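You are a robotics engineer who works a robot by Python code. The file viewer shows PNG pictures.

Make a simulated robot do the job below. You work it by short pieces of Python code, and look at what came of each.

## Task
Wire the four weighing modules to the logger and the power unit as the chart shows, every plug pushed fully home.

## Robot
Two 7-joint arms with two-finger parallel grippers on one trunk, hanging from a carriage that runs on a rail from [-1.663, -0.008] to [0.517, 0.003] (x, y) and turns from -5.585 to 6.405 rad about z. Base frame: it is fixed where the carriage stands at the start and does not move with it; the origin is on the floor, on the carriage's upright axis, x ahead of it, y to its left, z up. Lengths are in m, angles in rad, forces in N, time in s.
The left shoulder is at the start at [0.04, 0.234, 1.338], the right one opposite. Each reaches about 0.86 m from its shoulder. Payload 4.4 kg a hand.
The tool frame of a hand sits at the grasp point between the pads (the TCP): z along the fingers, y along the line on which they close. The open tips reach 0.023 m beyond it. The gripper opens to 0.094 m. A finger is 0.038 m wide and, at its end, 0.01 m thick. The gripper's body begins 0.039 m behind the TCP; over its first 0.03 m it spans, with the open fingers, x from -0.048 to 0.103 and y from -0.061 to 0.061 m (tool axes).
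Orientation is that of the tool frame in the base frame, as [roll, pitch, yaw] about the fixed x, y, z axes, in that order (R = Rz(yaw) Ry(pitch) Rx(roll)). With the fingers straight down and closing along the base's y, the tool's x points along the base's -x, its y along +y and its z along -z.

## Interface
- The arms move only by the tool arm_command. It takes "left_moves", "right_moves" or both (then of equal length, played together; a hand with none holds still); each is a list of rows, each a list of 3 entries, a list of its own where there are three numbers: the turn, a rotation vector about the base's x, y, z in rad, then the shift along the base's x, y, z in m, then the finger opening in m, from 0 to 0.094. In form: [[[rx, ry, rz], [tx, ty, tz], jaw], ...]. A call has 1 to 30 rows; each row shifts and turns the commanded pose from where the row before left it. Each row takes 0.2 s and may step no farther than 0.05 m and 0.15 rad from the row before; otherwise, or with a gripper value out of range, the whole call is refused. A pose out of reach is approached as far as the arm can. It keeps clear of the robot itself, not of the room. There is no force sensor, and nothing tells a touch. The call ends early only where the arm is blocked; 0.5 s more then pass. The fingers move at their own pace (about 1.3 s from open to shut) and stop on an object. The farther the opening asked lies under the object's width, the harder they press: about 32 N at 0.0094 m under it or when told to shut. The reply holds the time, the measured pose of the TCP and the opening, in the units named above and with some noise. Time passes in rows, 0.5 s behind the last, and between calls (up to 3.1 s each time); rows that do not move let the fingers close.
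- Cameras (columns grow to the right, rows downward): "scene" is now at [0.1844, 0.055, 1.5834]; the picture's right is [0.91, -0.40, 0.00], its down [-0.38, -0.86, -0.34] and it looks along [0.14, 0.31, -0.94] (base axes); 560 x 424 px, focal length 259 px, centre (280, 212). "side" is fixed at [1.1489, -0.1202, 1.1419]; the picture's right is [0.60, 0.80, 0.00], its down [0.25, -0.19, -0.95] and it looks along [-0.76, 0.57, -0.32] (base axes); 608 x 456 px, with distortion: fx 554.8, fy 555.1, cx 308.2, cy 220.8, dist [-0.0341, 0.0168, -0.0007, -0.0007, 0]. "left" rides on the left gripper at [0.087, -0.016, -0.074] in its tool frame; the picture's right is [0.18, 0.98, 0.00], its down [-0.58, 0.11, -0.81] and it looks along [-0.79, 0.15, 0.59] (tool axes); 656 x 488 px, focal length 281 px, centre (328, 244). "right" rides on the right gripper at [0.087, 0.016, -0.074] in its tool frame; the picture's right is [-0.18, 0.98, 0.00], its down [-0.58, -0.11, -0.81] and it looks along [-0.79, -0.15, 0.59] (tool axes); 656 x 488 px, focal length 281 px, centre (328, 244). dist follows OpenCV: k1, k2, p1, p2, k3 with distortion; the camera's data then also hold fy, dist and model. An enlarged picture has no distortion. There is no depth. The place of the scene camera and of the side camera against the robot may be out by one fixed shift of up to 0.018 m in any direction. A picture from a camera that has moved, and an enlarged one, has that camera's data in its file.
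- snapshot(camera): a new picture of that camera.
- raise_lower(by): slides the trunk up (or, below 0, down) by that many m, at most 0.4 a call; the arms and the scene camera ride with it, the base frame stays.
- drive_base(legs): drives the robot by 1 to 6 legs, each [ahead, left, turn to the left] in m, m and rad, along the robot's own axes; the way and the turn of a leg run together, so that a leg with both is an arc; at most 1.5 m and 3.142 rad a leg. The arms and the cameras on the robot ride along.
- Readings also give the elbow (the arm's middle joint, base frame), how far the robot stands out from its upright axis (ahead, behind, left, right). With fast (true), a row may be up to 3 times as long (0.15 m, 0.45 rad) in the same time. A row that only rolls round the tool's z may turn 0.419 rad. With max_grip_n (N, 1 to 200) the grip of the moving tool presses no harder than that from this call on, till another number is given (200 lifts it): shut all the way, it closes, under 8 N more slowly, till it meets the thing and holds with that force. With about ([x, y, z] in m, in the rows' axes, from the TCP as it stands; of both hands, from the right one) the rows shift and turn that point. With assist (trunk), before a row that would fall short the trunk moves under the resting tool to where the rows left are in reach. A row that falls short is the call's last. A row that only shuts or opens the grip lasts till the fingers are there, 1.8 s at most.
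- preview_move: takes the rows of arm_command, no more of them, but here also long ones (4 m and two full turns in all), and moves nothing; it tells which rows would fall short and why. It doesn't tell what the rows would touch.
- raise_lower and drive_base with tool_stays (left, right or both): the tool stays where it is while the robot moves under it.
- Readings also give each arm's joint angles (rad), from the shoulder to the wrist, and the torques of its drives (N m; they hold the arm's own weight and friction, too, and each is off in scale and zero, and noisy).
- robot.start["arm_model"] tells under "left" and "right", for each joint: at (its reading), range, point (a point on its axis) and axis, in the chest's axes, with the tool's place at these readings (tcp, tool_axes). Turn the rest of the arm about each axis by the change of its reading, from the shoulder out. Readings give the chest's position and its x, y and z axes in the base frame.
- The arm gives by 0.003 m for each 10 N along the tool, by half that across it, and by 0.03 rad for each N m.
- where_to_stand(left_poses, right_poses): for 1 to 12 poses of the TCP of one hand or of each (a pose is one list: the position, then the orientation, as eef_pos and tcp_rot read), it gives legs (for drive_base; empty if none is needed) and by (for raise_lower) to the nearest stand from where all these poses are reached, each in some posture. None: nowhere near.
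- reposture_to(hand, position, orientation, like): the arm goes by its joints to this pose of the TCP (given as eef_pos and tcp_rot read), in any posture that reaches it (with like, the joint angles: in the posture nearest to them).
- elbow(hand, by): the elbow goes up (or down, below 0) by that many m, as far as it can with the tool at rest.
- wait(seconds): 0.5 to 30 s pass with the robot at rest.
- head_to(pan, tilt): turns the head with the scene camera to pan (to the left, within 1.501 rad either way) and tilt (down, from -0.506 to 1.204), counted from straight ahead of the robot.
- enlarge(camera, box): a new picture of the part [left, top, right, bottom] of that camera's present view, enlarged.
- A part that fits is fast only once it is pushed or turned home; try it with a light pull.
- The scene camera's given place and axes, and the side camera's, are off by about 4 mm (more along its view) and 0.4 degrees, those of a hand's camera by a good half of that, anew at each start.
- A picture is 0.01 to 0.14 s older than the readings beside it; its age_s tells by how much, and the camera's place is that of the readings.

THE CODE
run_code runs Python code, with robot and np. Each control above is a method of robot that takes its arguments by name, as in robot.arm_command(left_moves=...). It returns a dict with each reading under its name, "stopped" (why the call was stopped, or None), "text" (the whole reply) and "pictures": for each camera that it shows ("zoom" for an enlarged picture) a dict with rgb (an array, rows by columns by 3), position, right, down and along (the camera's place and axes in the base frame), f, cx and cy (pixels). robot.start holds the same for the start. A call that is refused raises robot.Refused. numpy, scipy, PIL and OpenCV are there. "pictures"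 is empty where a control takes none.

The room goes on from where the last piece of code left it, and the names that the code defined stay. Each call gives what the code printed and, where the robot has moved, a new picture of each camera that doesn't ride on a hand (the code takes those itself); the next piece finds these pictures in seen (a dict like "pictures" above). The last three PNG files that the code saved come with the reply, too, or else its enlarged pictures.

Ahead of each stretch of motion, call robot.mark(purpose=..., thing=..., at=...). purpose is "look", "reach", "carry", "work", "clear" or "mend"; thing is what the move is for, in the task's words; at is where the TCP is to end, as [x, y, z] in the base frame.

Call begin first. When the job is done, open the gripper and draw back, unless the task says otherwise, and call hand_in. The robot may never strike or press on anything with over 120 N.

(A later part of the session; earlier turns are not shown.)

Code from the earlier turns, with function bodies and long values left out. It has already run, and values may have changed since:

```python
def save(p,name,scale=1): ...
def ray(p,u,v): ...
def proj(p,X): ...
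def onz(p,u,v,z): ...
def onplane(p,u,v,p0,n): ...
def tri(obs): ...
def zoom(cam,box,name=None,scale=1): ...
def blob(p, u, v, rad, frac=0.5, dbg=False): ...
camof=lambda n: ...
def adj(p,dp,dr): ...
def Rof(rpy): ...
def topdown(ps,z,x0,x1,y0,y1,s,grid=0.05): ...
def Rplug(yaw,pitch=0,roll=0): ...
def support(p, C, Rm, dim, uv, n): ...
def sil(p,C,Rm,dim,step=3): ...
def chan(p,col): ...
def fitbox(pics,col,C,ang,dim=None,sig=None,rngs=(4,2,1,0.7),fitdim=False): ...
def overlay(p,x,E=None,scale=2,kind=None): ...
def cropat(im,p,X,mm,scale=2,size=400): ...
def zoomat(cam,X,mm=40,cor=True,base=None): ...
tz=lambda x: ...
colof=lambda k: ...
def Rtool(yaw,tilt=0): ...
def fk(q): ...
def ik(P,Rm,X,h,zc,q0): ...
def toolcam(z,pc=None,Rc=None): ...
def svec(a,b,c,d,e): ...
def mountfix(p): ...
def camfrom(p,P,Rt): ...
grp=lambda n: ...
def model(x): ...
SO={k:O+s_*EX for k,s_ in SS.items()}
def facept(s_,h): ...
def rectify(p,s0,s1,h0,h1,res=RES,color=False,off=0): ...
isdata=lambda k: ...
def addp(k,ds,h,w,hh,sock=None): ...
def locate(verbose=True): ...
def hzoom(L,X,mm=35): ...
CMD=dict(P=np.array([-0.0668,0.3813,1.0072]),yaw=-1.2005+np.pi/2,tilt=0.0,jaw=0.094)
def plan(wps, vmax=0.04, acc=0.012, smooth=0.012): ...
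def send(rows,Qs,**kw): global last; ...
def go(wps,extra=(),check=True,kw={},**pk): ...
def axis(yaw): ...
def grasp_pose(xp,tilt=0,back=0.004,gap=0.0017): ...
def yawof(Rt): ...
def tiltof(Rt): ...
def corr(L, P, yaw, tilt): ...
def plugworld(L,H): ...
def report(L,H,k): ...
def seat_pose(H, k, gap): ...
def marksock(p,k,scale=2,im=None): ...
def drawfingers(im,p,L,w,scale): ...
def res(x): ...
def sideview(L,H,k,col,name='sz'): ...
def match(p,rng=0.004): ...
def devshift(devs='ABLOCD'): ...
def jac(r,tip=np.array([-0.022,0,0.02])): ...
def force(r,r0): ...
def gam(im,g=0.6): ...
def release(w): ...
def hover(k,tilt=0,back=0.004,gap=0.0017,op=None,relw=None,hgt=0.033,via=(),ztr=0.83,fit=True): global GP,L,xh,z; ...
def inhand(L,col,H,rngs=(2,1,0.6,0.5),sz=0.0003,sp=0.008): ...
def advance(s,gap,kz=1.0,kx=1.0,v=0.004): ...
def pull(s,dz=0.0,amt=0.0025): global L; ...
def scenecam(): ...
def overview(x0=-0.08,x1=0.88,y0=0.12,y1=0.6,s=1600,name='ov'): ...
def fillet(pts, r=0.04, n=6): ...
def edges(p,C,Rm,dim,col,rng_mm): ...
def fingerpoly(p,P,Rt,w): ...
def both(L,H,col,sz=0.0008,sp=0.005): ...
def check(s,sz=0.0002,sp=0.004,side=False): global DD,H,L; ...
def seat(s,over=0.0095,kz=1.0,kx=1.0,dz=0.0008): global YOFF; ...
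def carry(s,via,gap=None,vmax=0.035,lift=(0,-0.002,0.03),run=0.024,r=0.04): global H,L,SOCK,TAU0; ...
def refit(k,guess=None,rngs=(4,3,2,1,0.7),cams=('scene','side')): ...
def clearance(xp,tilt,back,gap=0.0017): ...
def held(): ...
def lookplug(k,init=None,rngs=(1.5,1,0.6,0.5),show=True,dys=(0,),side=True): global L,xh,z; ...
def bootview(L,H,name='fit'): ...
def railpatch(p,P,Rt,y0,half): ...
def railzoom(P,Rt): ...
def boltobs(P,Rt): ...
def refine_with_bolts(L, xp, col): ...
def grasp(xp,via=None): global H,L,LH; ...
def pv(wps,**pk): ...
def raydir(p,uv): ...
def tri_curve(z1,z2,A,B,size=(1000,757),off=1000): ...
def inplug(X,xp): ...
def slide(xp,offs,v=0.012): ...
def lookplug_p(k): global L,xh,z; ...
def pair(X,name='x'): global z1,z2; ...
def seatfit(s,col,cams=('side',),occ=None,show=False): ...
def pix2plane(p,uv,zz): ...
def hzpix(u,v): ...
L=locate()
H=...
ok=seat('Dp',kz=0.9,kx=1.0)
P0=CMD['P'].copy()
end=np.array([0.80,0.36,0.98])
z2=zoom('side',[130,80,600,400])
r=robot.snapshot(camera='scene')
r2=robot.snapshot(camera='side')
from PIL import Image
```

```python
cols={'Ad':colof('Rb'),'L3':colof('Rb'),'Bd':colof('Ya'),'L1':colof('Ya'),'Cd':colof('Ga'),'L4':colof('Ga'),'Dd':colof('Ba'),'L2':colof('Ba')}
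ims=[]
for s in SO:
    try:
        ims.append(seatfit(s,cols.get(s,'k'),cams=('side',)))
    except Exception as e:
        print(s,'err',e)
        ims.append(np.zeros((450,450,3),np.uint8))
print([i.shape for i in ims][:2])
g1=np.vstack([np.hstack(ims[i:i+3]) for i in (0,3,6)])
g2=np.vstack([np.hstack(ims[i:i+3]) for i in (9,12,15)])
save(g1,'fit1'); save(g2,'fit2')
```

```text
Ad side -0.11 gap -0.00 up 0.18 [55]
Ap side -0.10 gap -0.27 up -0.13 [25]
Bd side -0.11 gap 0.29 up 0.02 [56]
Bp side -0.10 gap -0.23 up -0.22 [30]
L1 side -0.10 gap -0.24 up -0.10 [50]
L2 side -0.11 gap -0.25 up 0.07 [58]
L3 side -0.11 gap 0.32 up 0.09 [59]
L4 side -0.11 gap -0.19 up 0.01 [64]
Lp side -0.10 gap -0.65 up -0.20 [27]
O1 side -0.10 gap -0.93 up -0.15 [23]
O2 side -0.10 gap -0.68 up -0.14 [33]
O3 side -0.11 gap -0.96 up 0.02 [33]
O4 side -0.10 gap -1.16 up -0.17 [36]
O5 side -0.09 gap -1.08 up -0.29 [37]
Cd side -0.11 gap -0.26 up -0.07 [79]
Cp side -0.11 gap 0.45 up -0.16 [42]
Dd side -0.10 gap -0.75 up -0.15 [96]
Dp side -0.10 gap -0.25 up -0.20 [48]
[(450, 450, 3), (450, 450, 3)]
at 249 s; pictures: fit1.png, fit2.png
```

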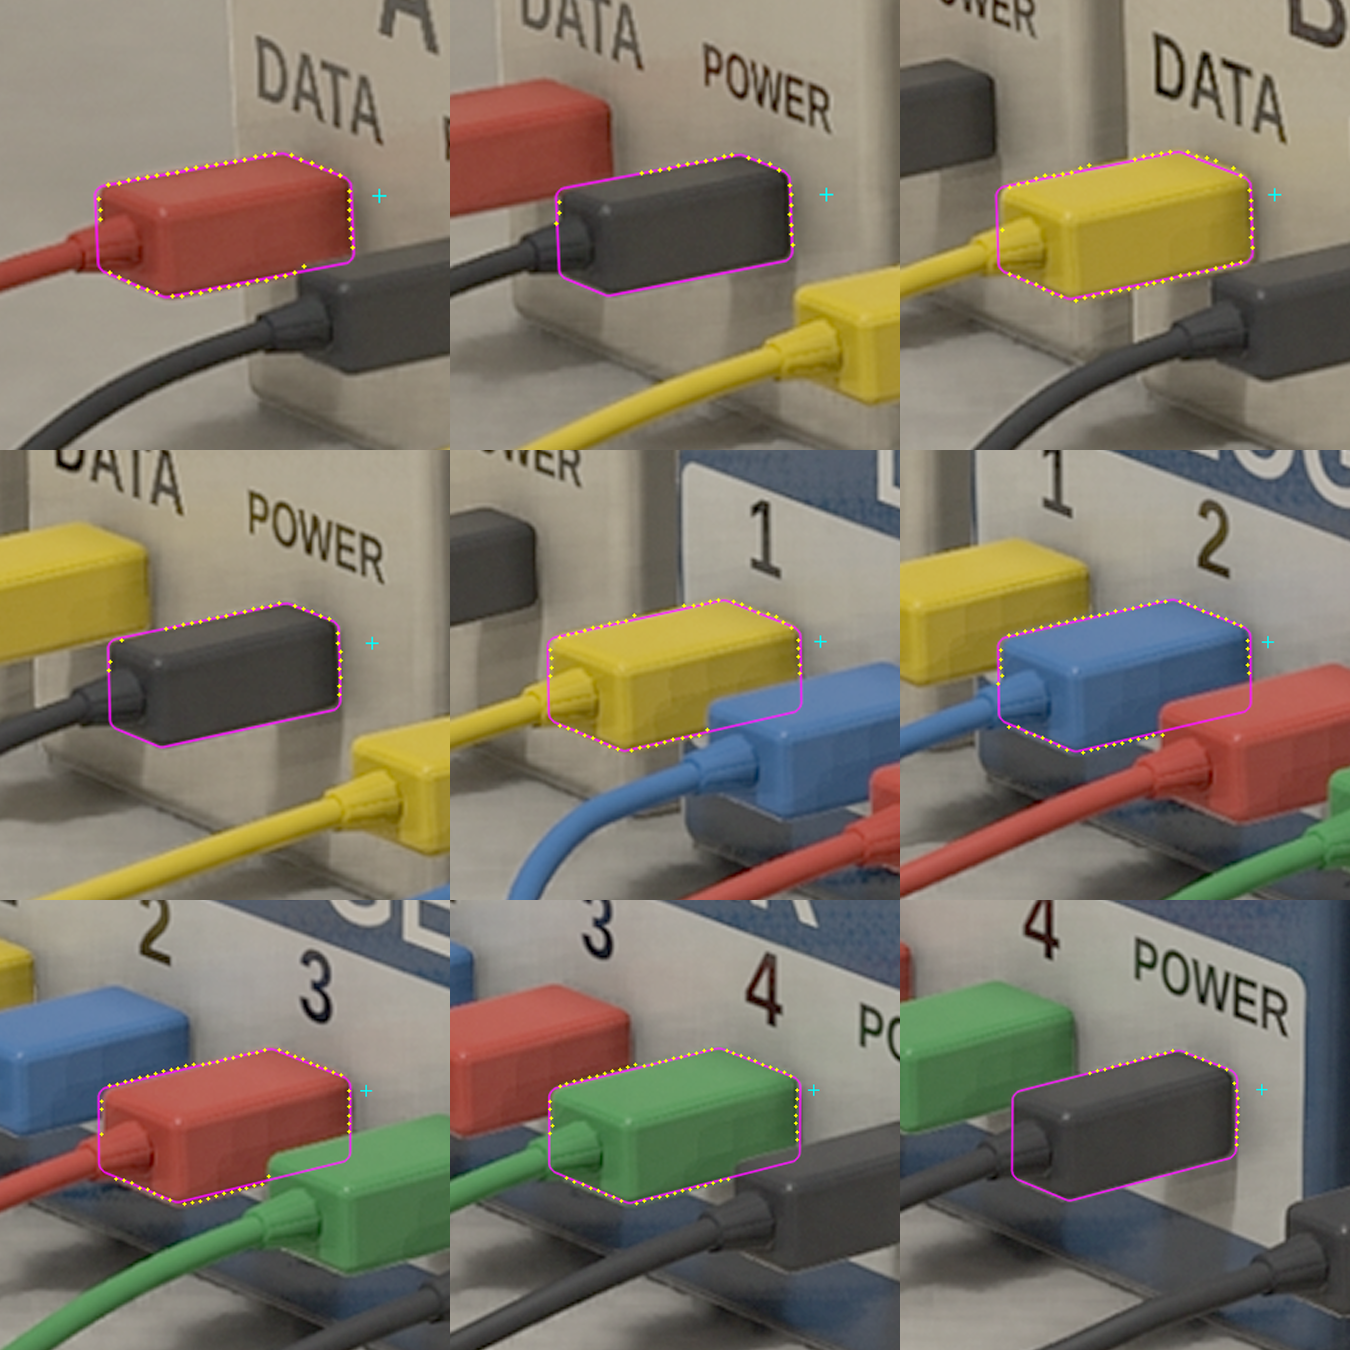

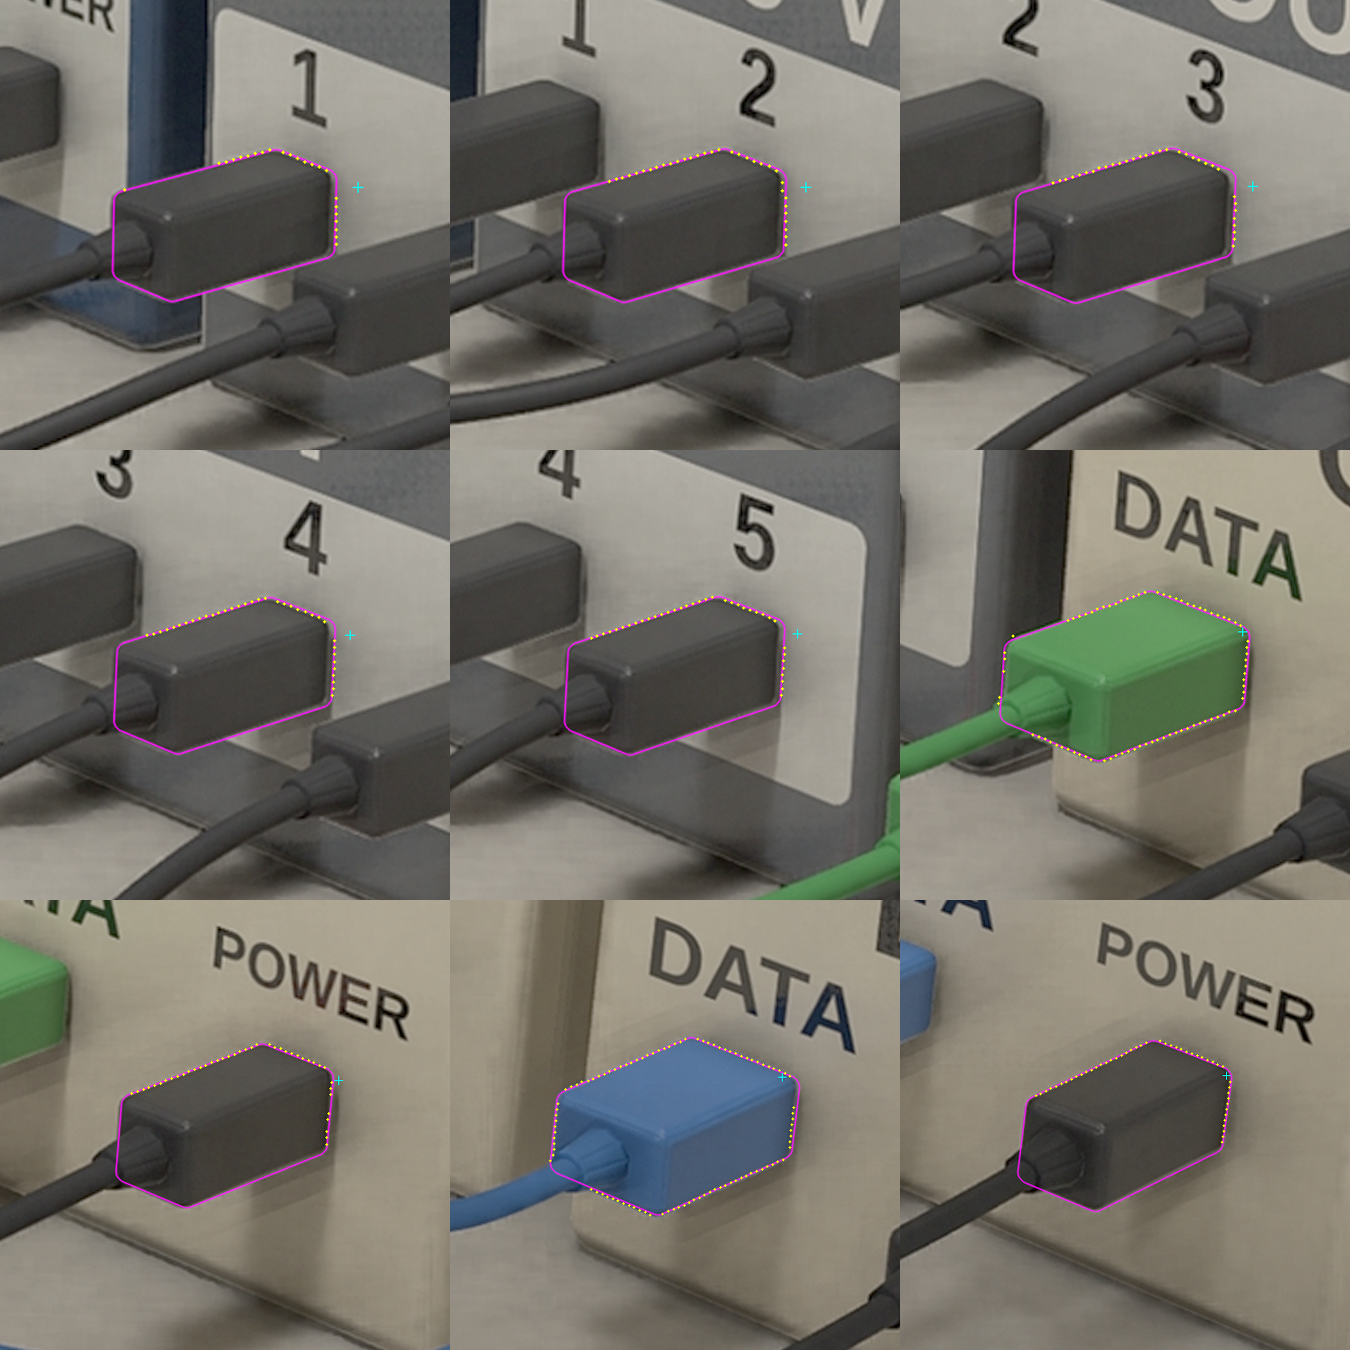

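```python
def enl(cam,box,name):
    r=robot.enlarge(camera=cam,box=box)
    p=r['pictures']['zoom']
    im=p['rgb']
    print(im.shape)
    Image.fromarray(gam(im)).resize((im.shape[1]*2,im.shape[0]*2),Image.LANCZOS).save(name+'.png')
enl('scene',[210,50,365,170],'z_chart')
enl('scene',[235,175,365,290],'z_blk1')
enl('side',[190,190,400,295],'z_blk2')
```

```text
(424, 560, 3)
(424, 560, 3)
(454, 608, 3)
at 249 s; pictures: z_chart.png, z_blk1.png, z_blk2.png
```

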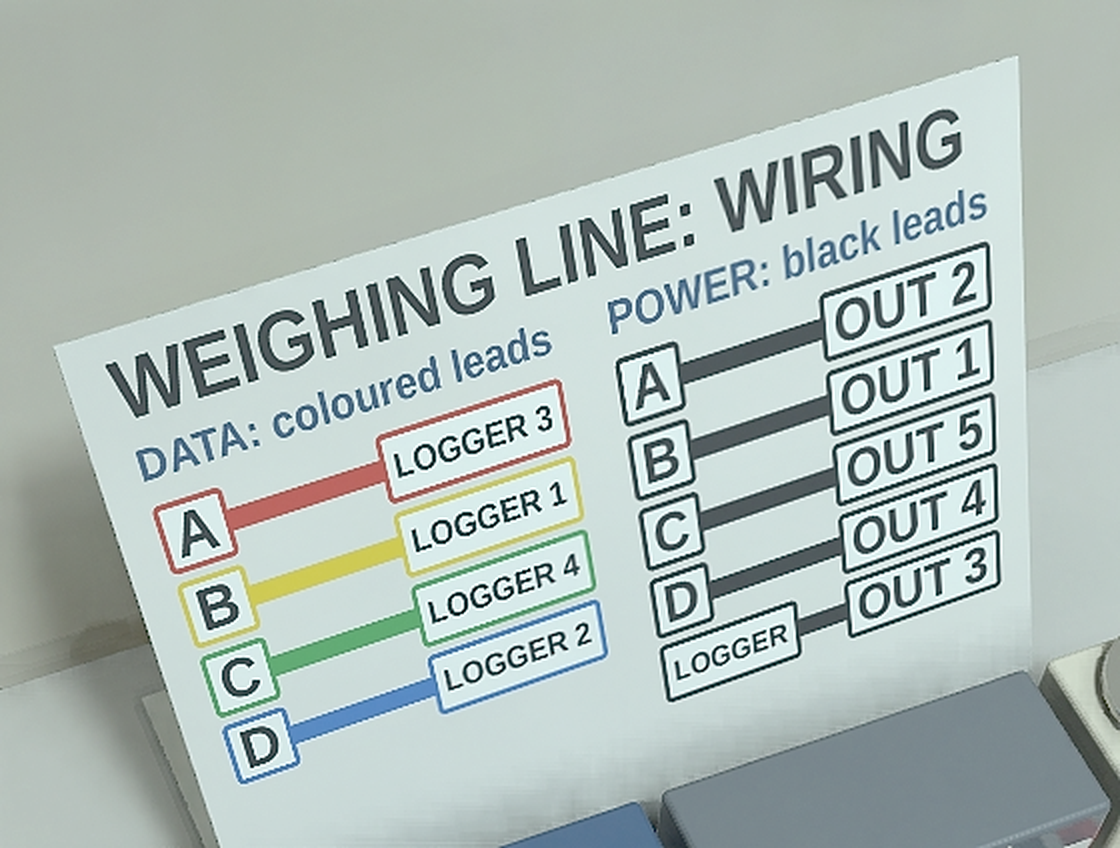

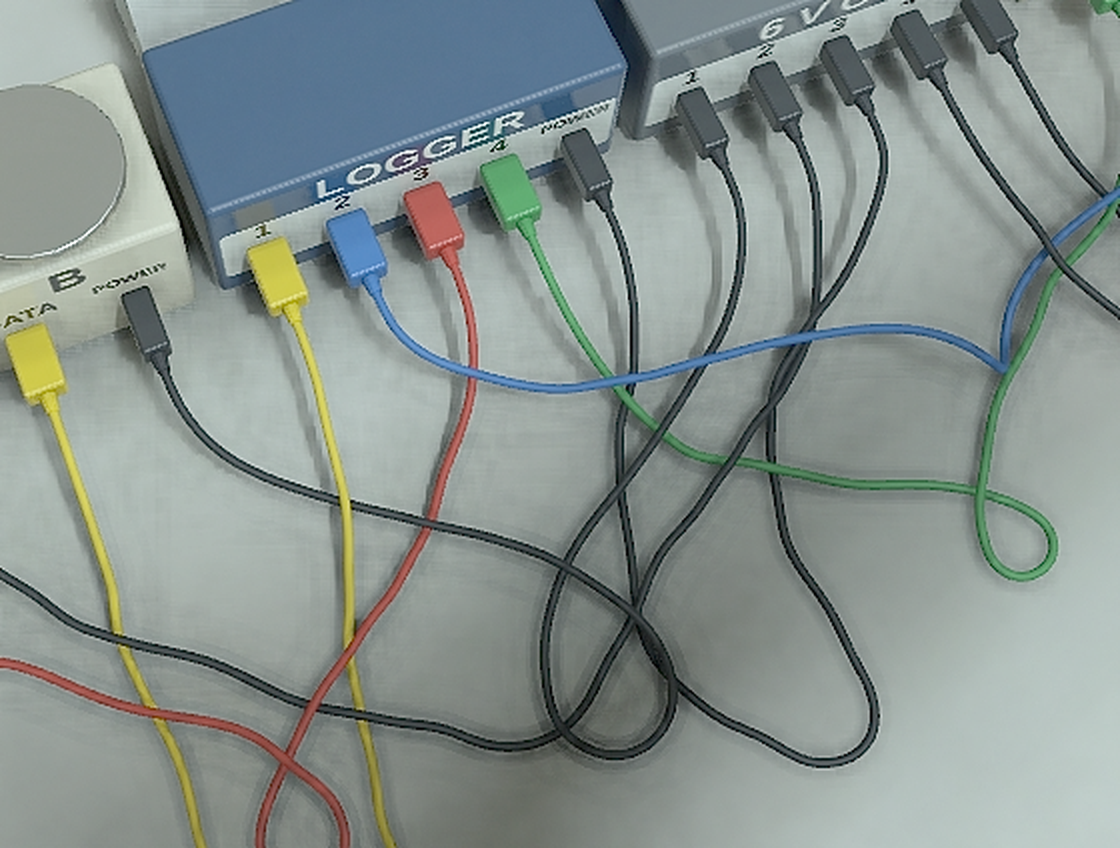

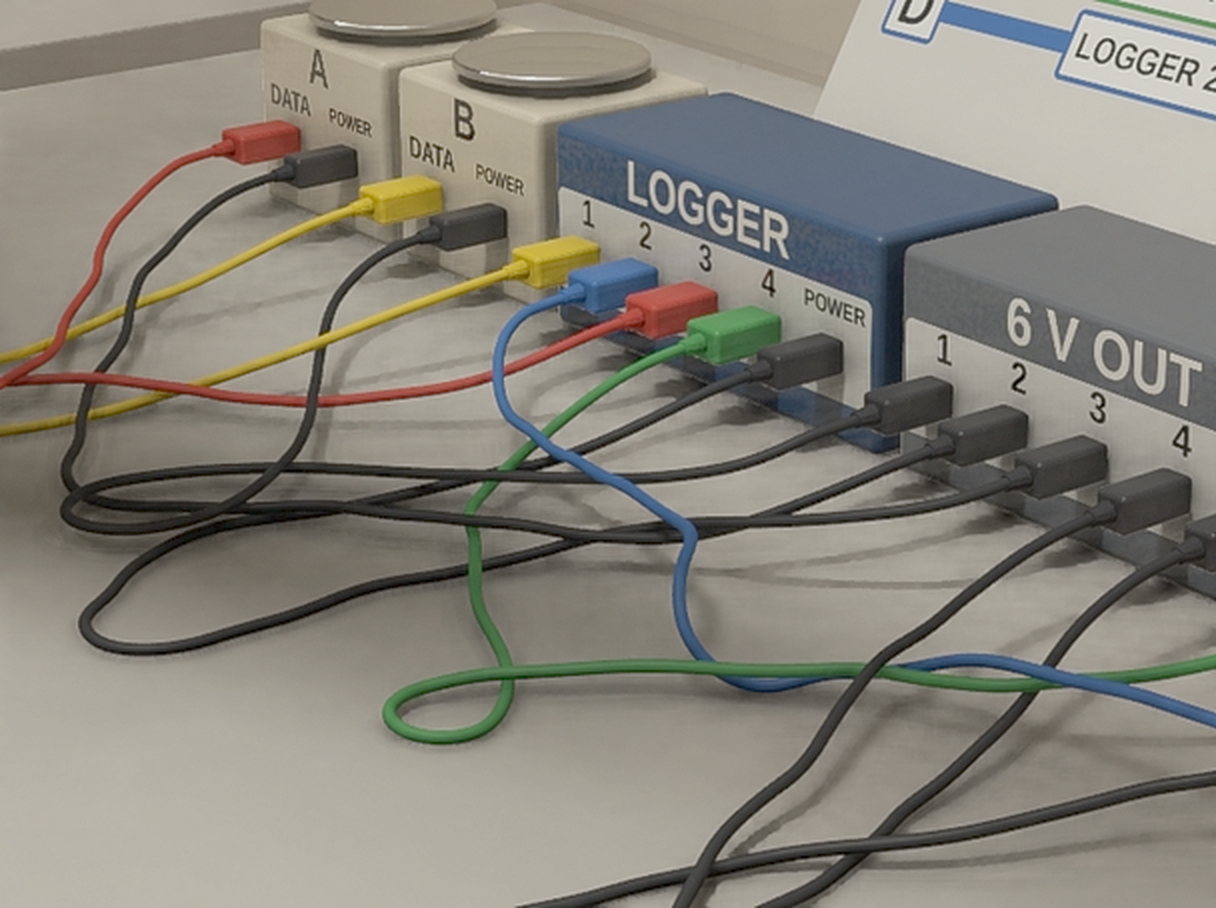

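```python
def enl2(cam,box,name,lo=None,hi=None):
    r=robot.enlarge(camera=cam,box=box)
    p=r['pictures']['zoom']
    im=p['rgb'].astype(float)
    im=(np.clip(im/ (hi or 140),0,1)**0.6*255).astype(np.uint8)
    Image.fromarray(im).resize((im.shape[1]*2,im.shape[0]*2),Image.LANCZOS).save(name+'.png')
    return p
pa=enl2('scene',[305,205,365,250],'z_x1')
pb=enl2('side',[270,245,360,300],'z_x2')
pc=enl2('scene',[340,150,440,265],'z_x3',hi=200)
```

```text
at 249 s; pictures: z_x1.png, z_x2.png, z_x3.png
```

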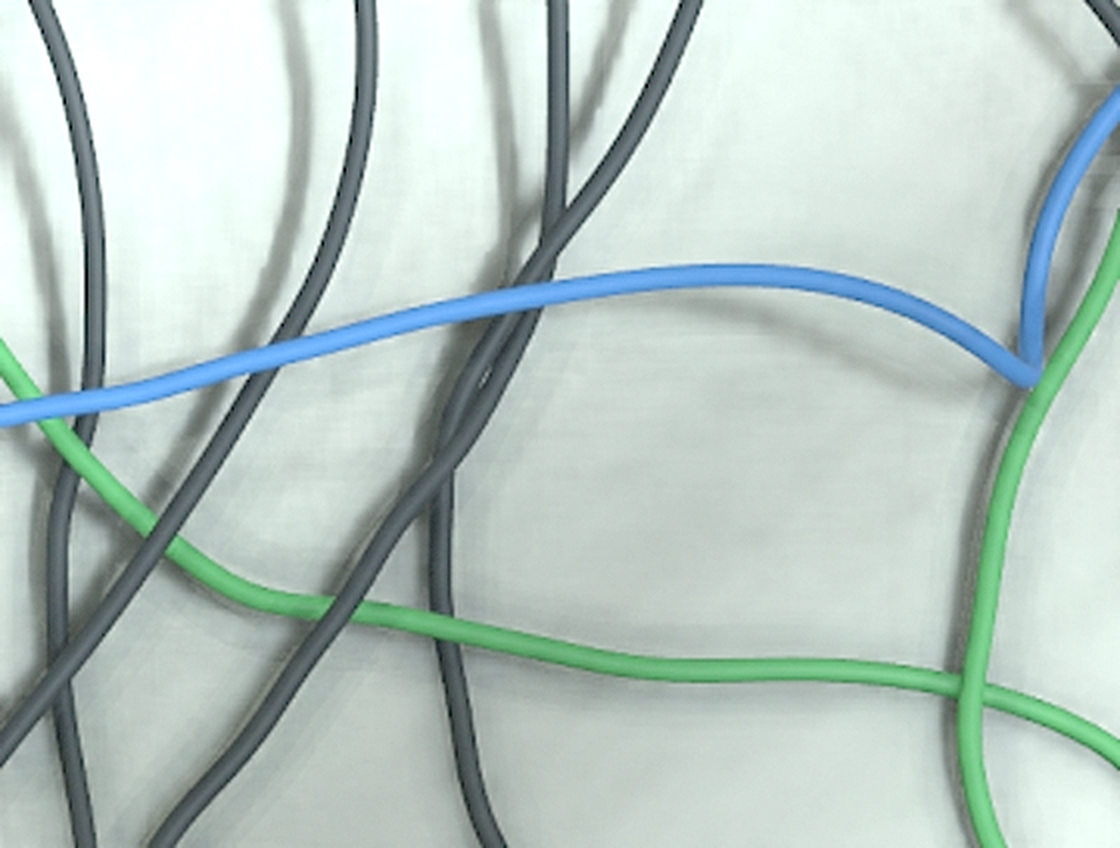

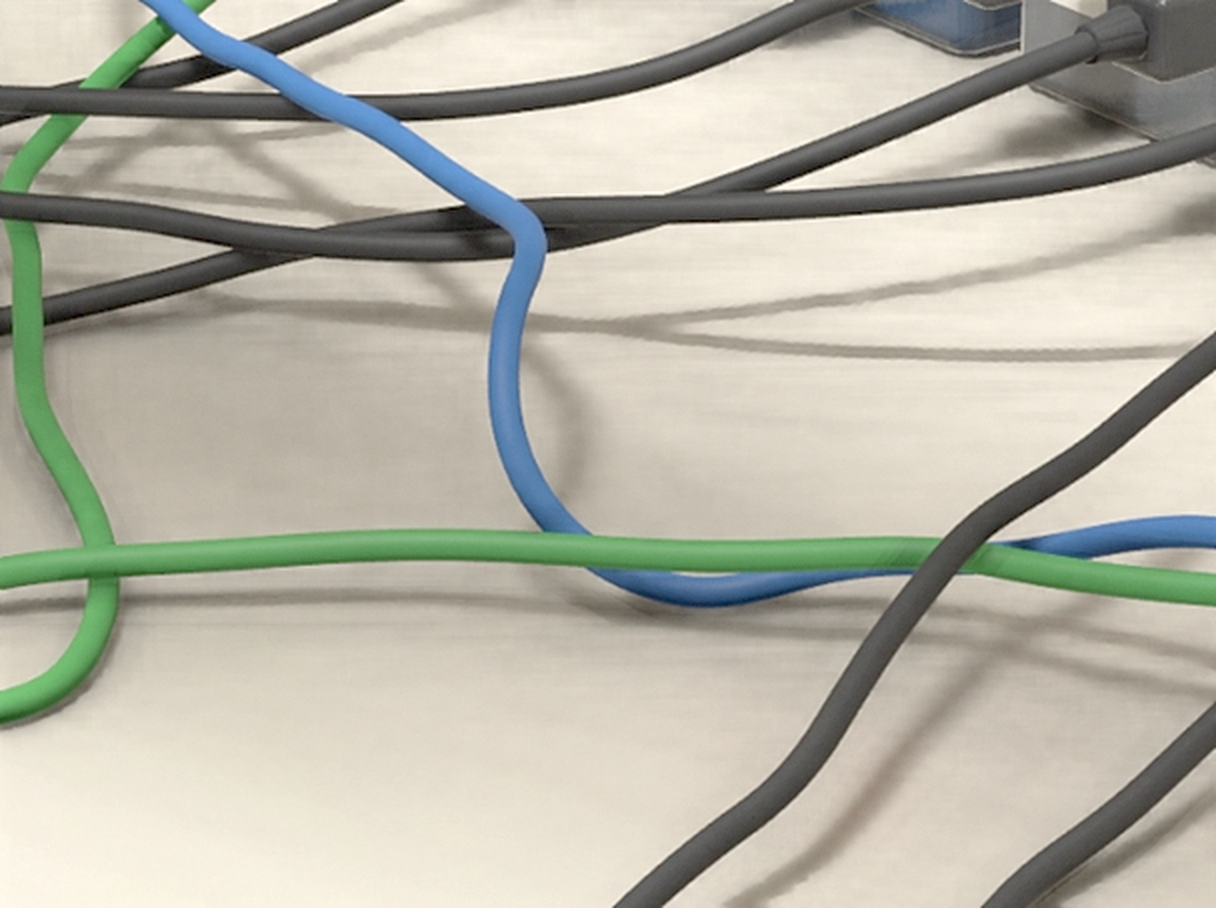

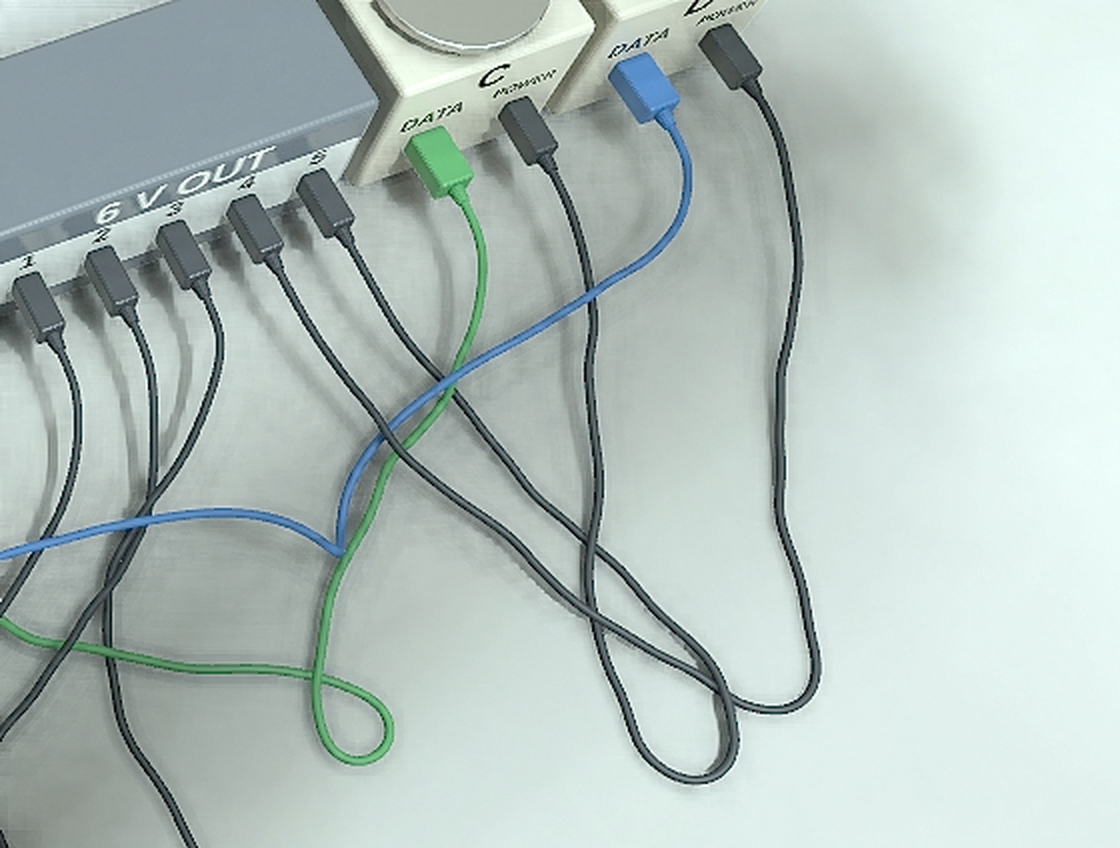

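```python
pa=enl2('scene',[283,240,343,285],'z_x1',hi=110)
try:
    print(devshift())
except Exception as e:
    print('err',e)
```

```text
dev A 5 [0.05 0.01]; dev B 5 [-0.02 -0.02]; dev L 22 [-0.06 -0.1 ]; dev O 20 [-0.13 -0.02]; dev C 5 [-0.05 -0.07]; dev D 5 [0.09 0.01]; 
{'A': array([[-9.0504,  0.053 ,  0.0048],
       [ 8.9496,  0.0542,  0.0065],
       [23.9496,  0.051 ,  0.0367],
       [39.0041,  0.011 ,  0.0055],
       [57.0041, -0.0097,  0.0183]]), 'B': array([[100.9161,   0.0223,  -0.0227],
       [118.9161,  -0.0209,  -0.0237],
       [133.9161,   0.0153,  -0.0382],
       [149.0344,  -0.1197,  -0.0173],
       [167.0344,  -0.1436,  -0.0014]]), 'L': array([[216.989 ,  -0.0553,  -0.1167],
       [252.8726,   0.0672,  -0.1907],
       [288.7996,   0.133 ,  -0.1525],
       [325.2158,  -0.1729,  -0.1402],
       [352.2533,  -0.1746,  -0.1097],
       [370.2533,  -0.1828,  -0.1098],
       [249.8726,   0.0699,  -0.1264],
       [267.8726,   0.0549,  -0.1219],
       [285.7996,   0.1356,  -0.0954],
       [312.2158,  -0.1371,  -0.0947],
       [328.2158,  -0.1738,  -0.0701],
       [216.989 ,  -0.065 ,  -0.0746],
       [252.8726,   0.0346,  -0.1593],
       [288.7996,   0.1112,  -0.1168],
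       [325.2158,  -0.1441,  -0.1083],
       [352.2533,  -0.1923,  -0.0744],
       [370.2533,  -0.1891,  -0.079 ],
       [249.8726,   0.0645,  -0.1005],
       [267.8726,   0.0168,  -0.0954],
       [285.7996,   0.1081,  -0.0611],
       [312.2158,  -0.137 ,  -0.0631],
       [328.2158,  -0.1851,  -0.046 ]]), 'O': array([[417.2641,  -0.1433,  -0.0554],
       [453.173 ,  -0.1319,  -0.0736],
       [489.1252,  -0.1737,  -0.0336],
       [525.1315,  -0.198 ,  -0.0032],
       [560.9635,  -0.1784,   0.0133],
       [453.173 ,  -0.1378,  -0.0259],
       [473.173 ,  -0.2206,   0.0137],
       [494.1252,  -0.181 ,  -0.0172],
       [512.1315,  -0.1954,   0.0199],
       [525.1315,  -0.1965,   0.0109],
       [417.2641,  -0.0659,  -0.0801],
       [453.173 ,  -0.0402,  -0.0794],
       [489.1252,  -0.0624,  -0.0711],
       [525.1315,  -0.0617,  -0.0055],
       [560.9635,  -0.0121,  -0.0113],
       [453.173 ,  -0.0463,  -0.056 ],
       [473.173 ,  -0.1197,  -0.031 ],
       [494.1252,  -0.0636,  -0.0445],
       [512.1315,  -0.0687,  -0.0113],
       [525.1315,  -0.0648,  -0.0038]]), 'C': array([[610.9629,  -0.0588,  -0.1363],
       [628.9629,  -0.0216,  -0.0699],
       [643.9629,  -0.0334,  -0.0669],
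       [658.9713,  -0.0516,  -0.081 ],
       [676.9713,  -0.07  ,  -0.0685]]), 'D': array([[720.8829,   0.0807,  -0.0179],
       [738.8829,   0.13  ,   0.0027],
       [753.8829,   0.169 ,   0.0141],
       [768.9677,   0.0747,   0.0186],
       [786.9677,   0.0914,   0.022 ]])}
at 249 s; pictures: z_x1.png
```

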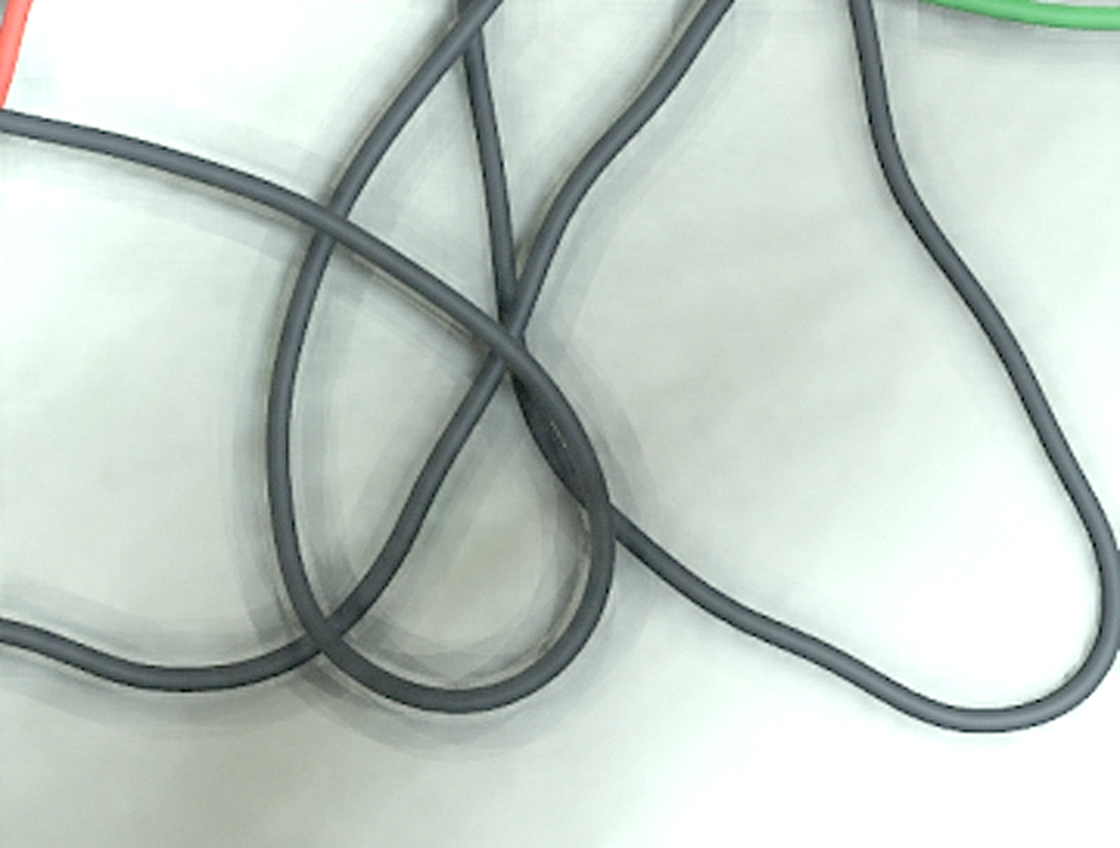

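Request:
hand_in()

```text
Handed in.
```

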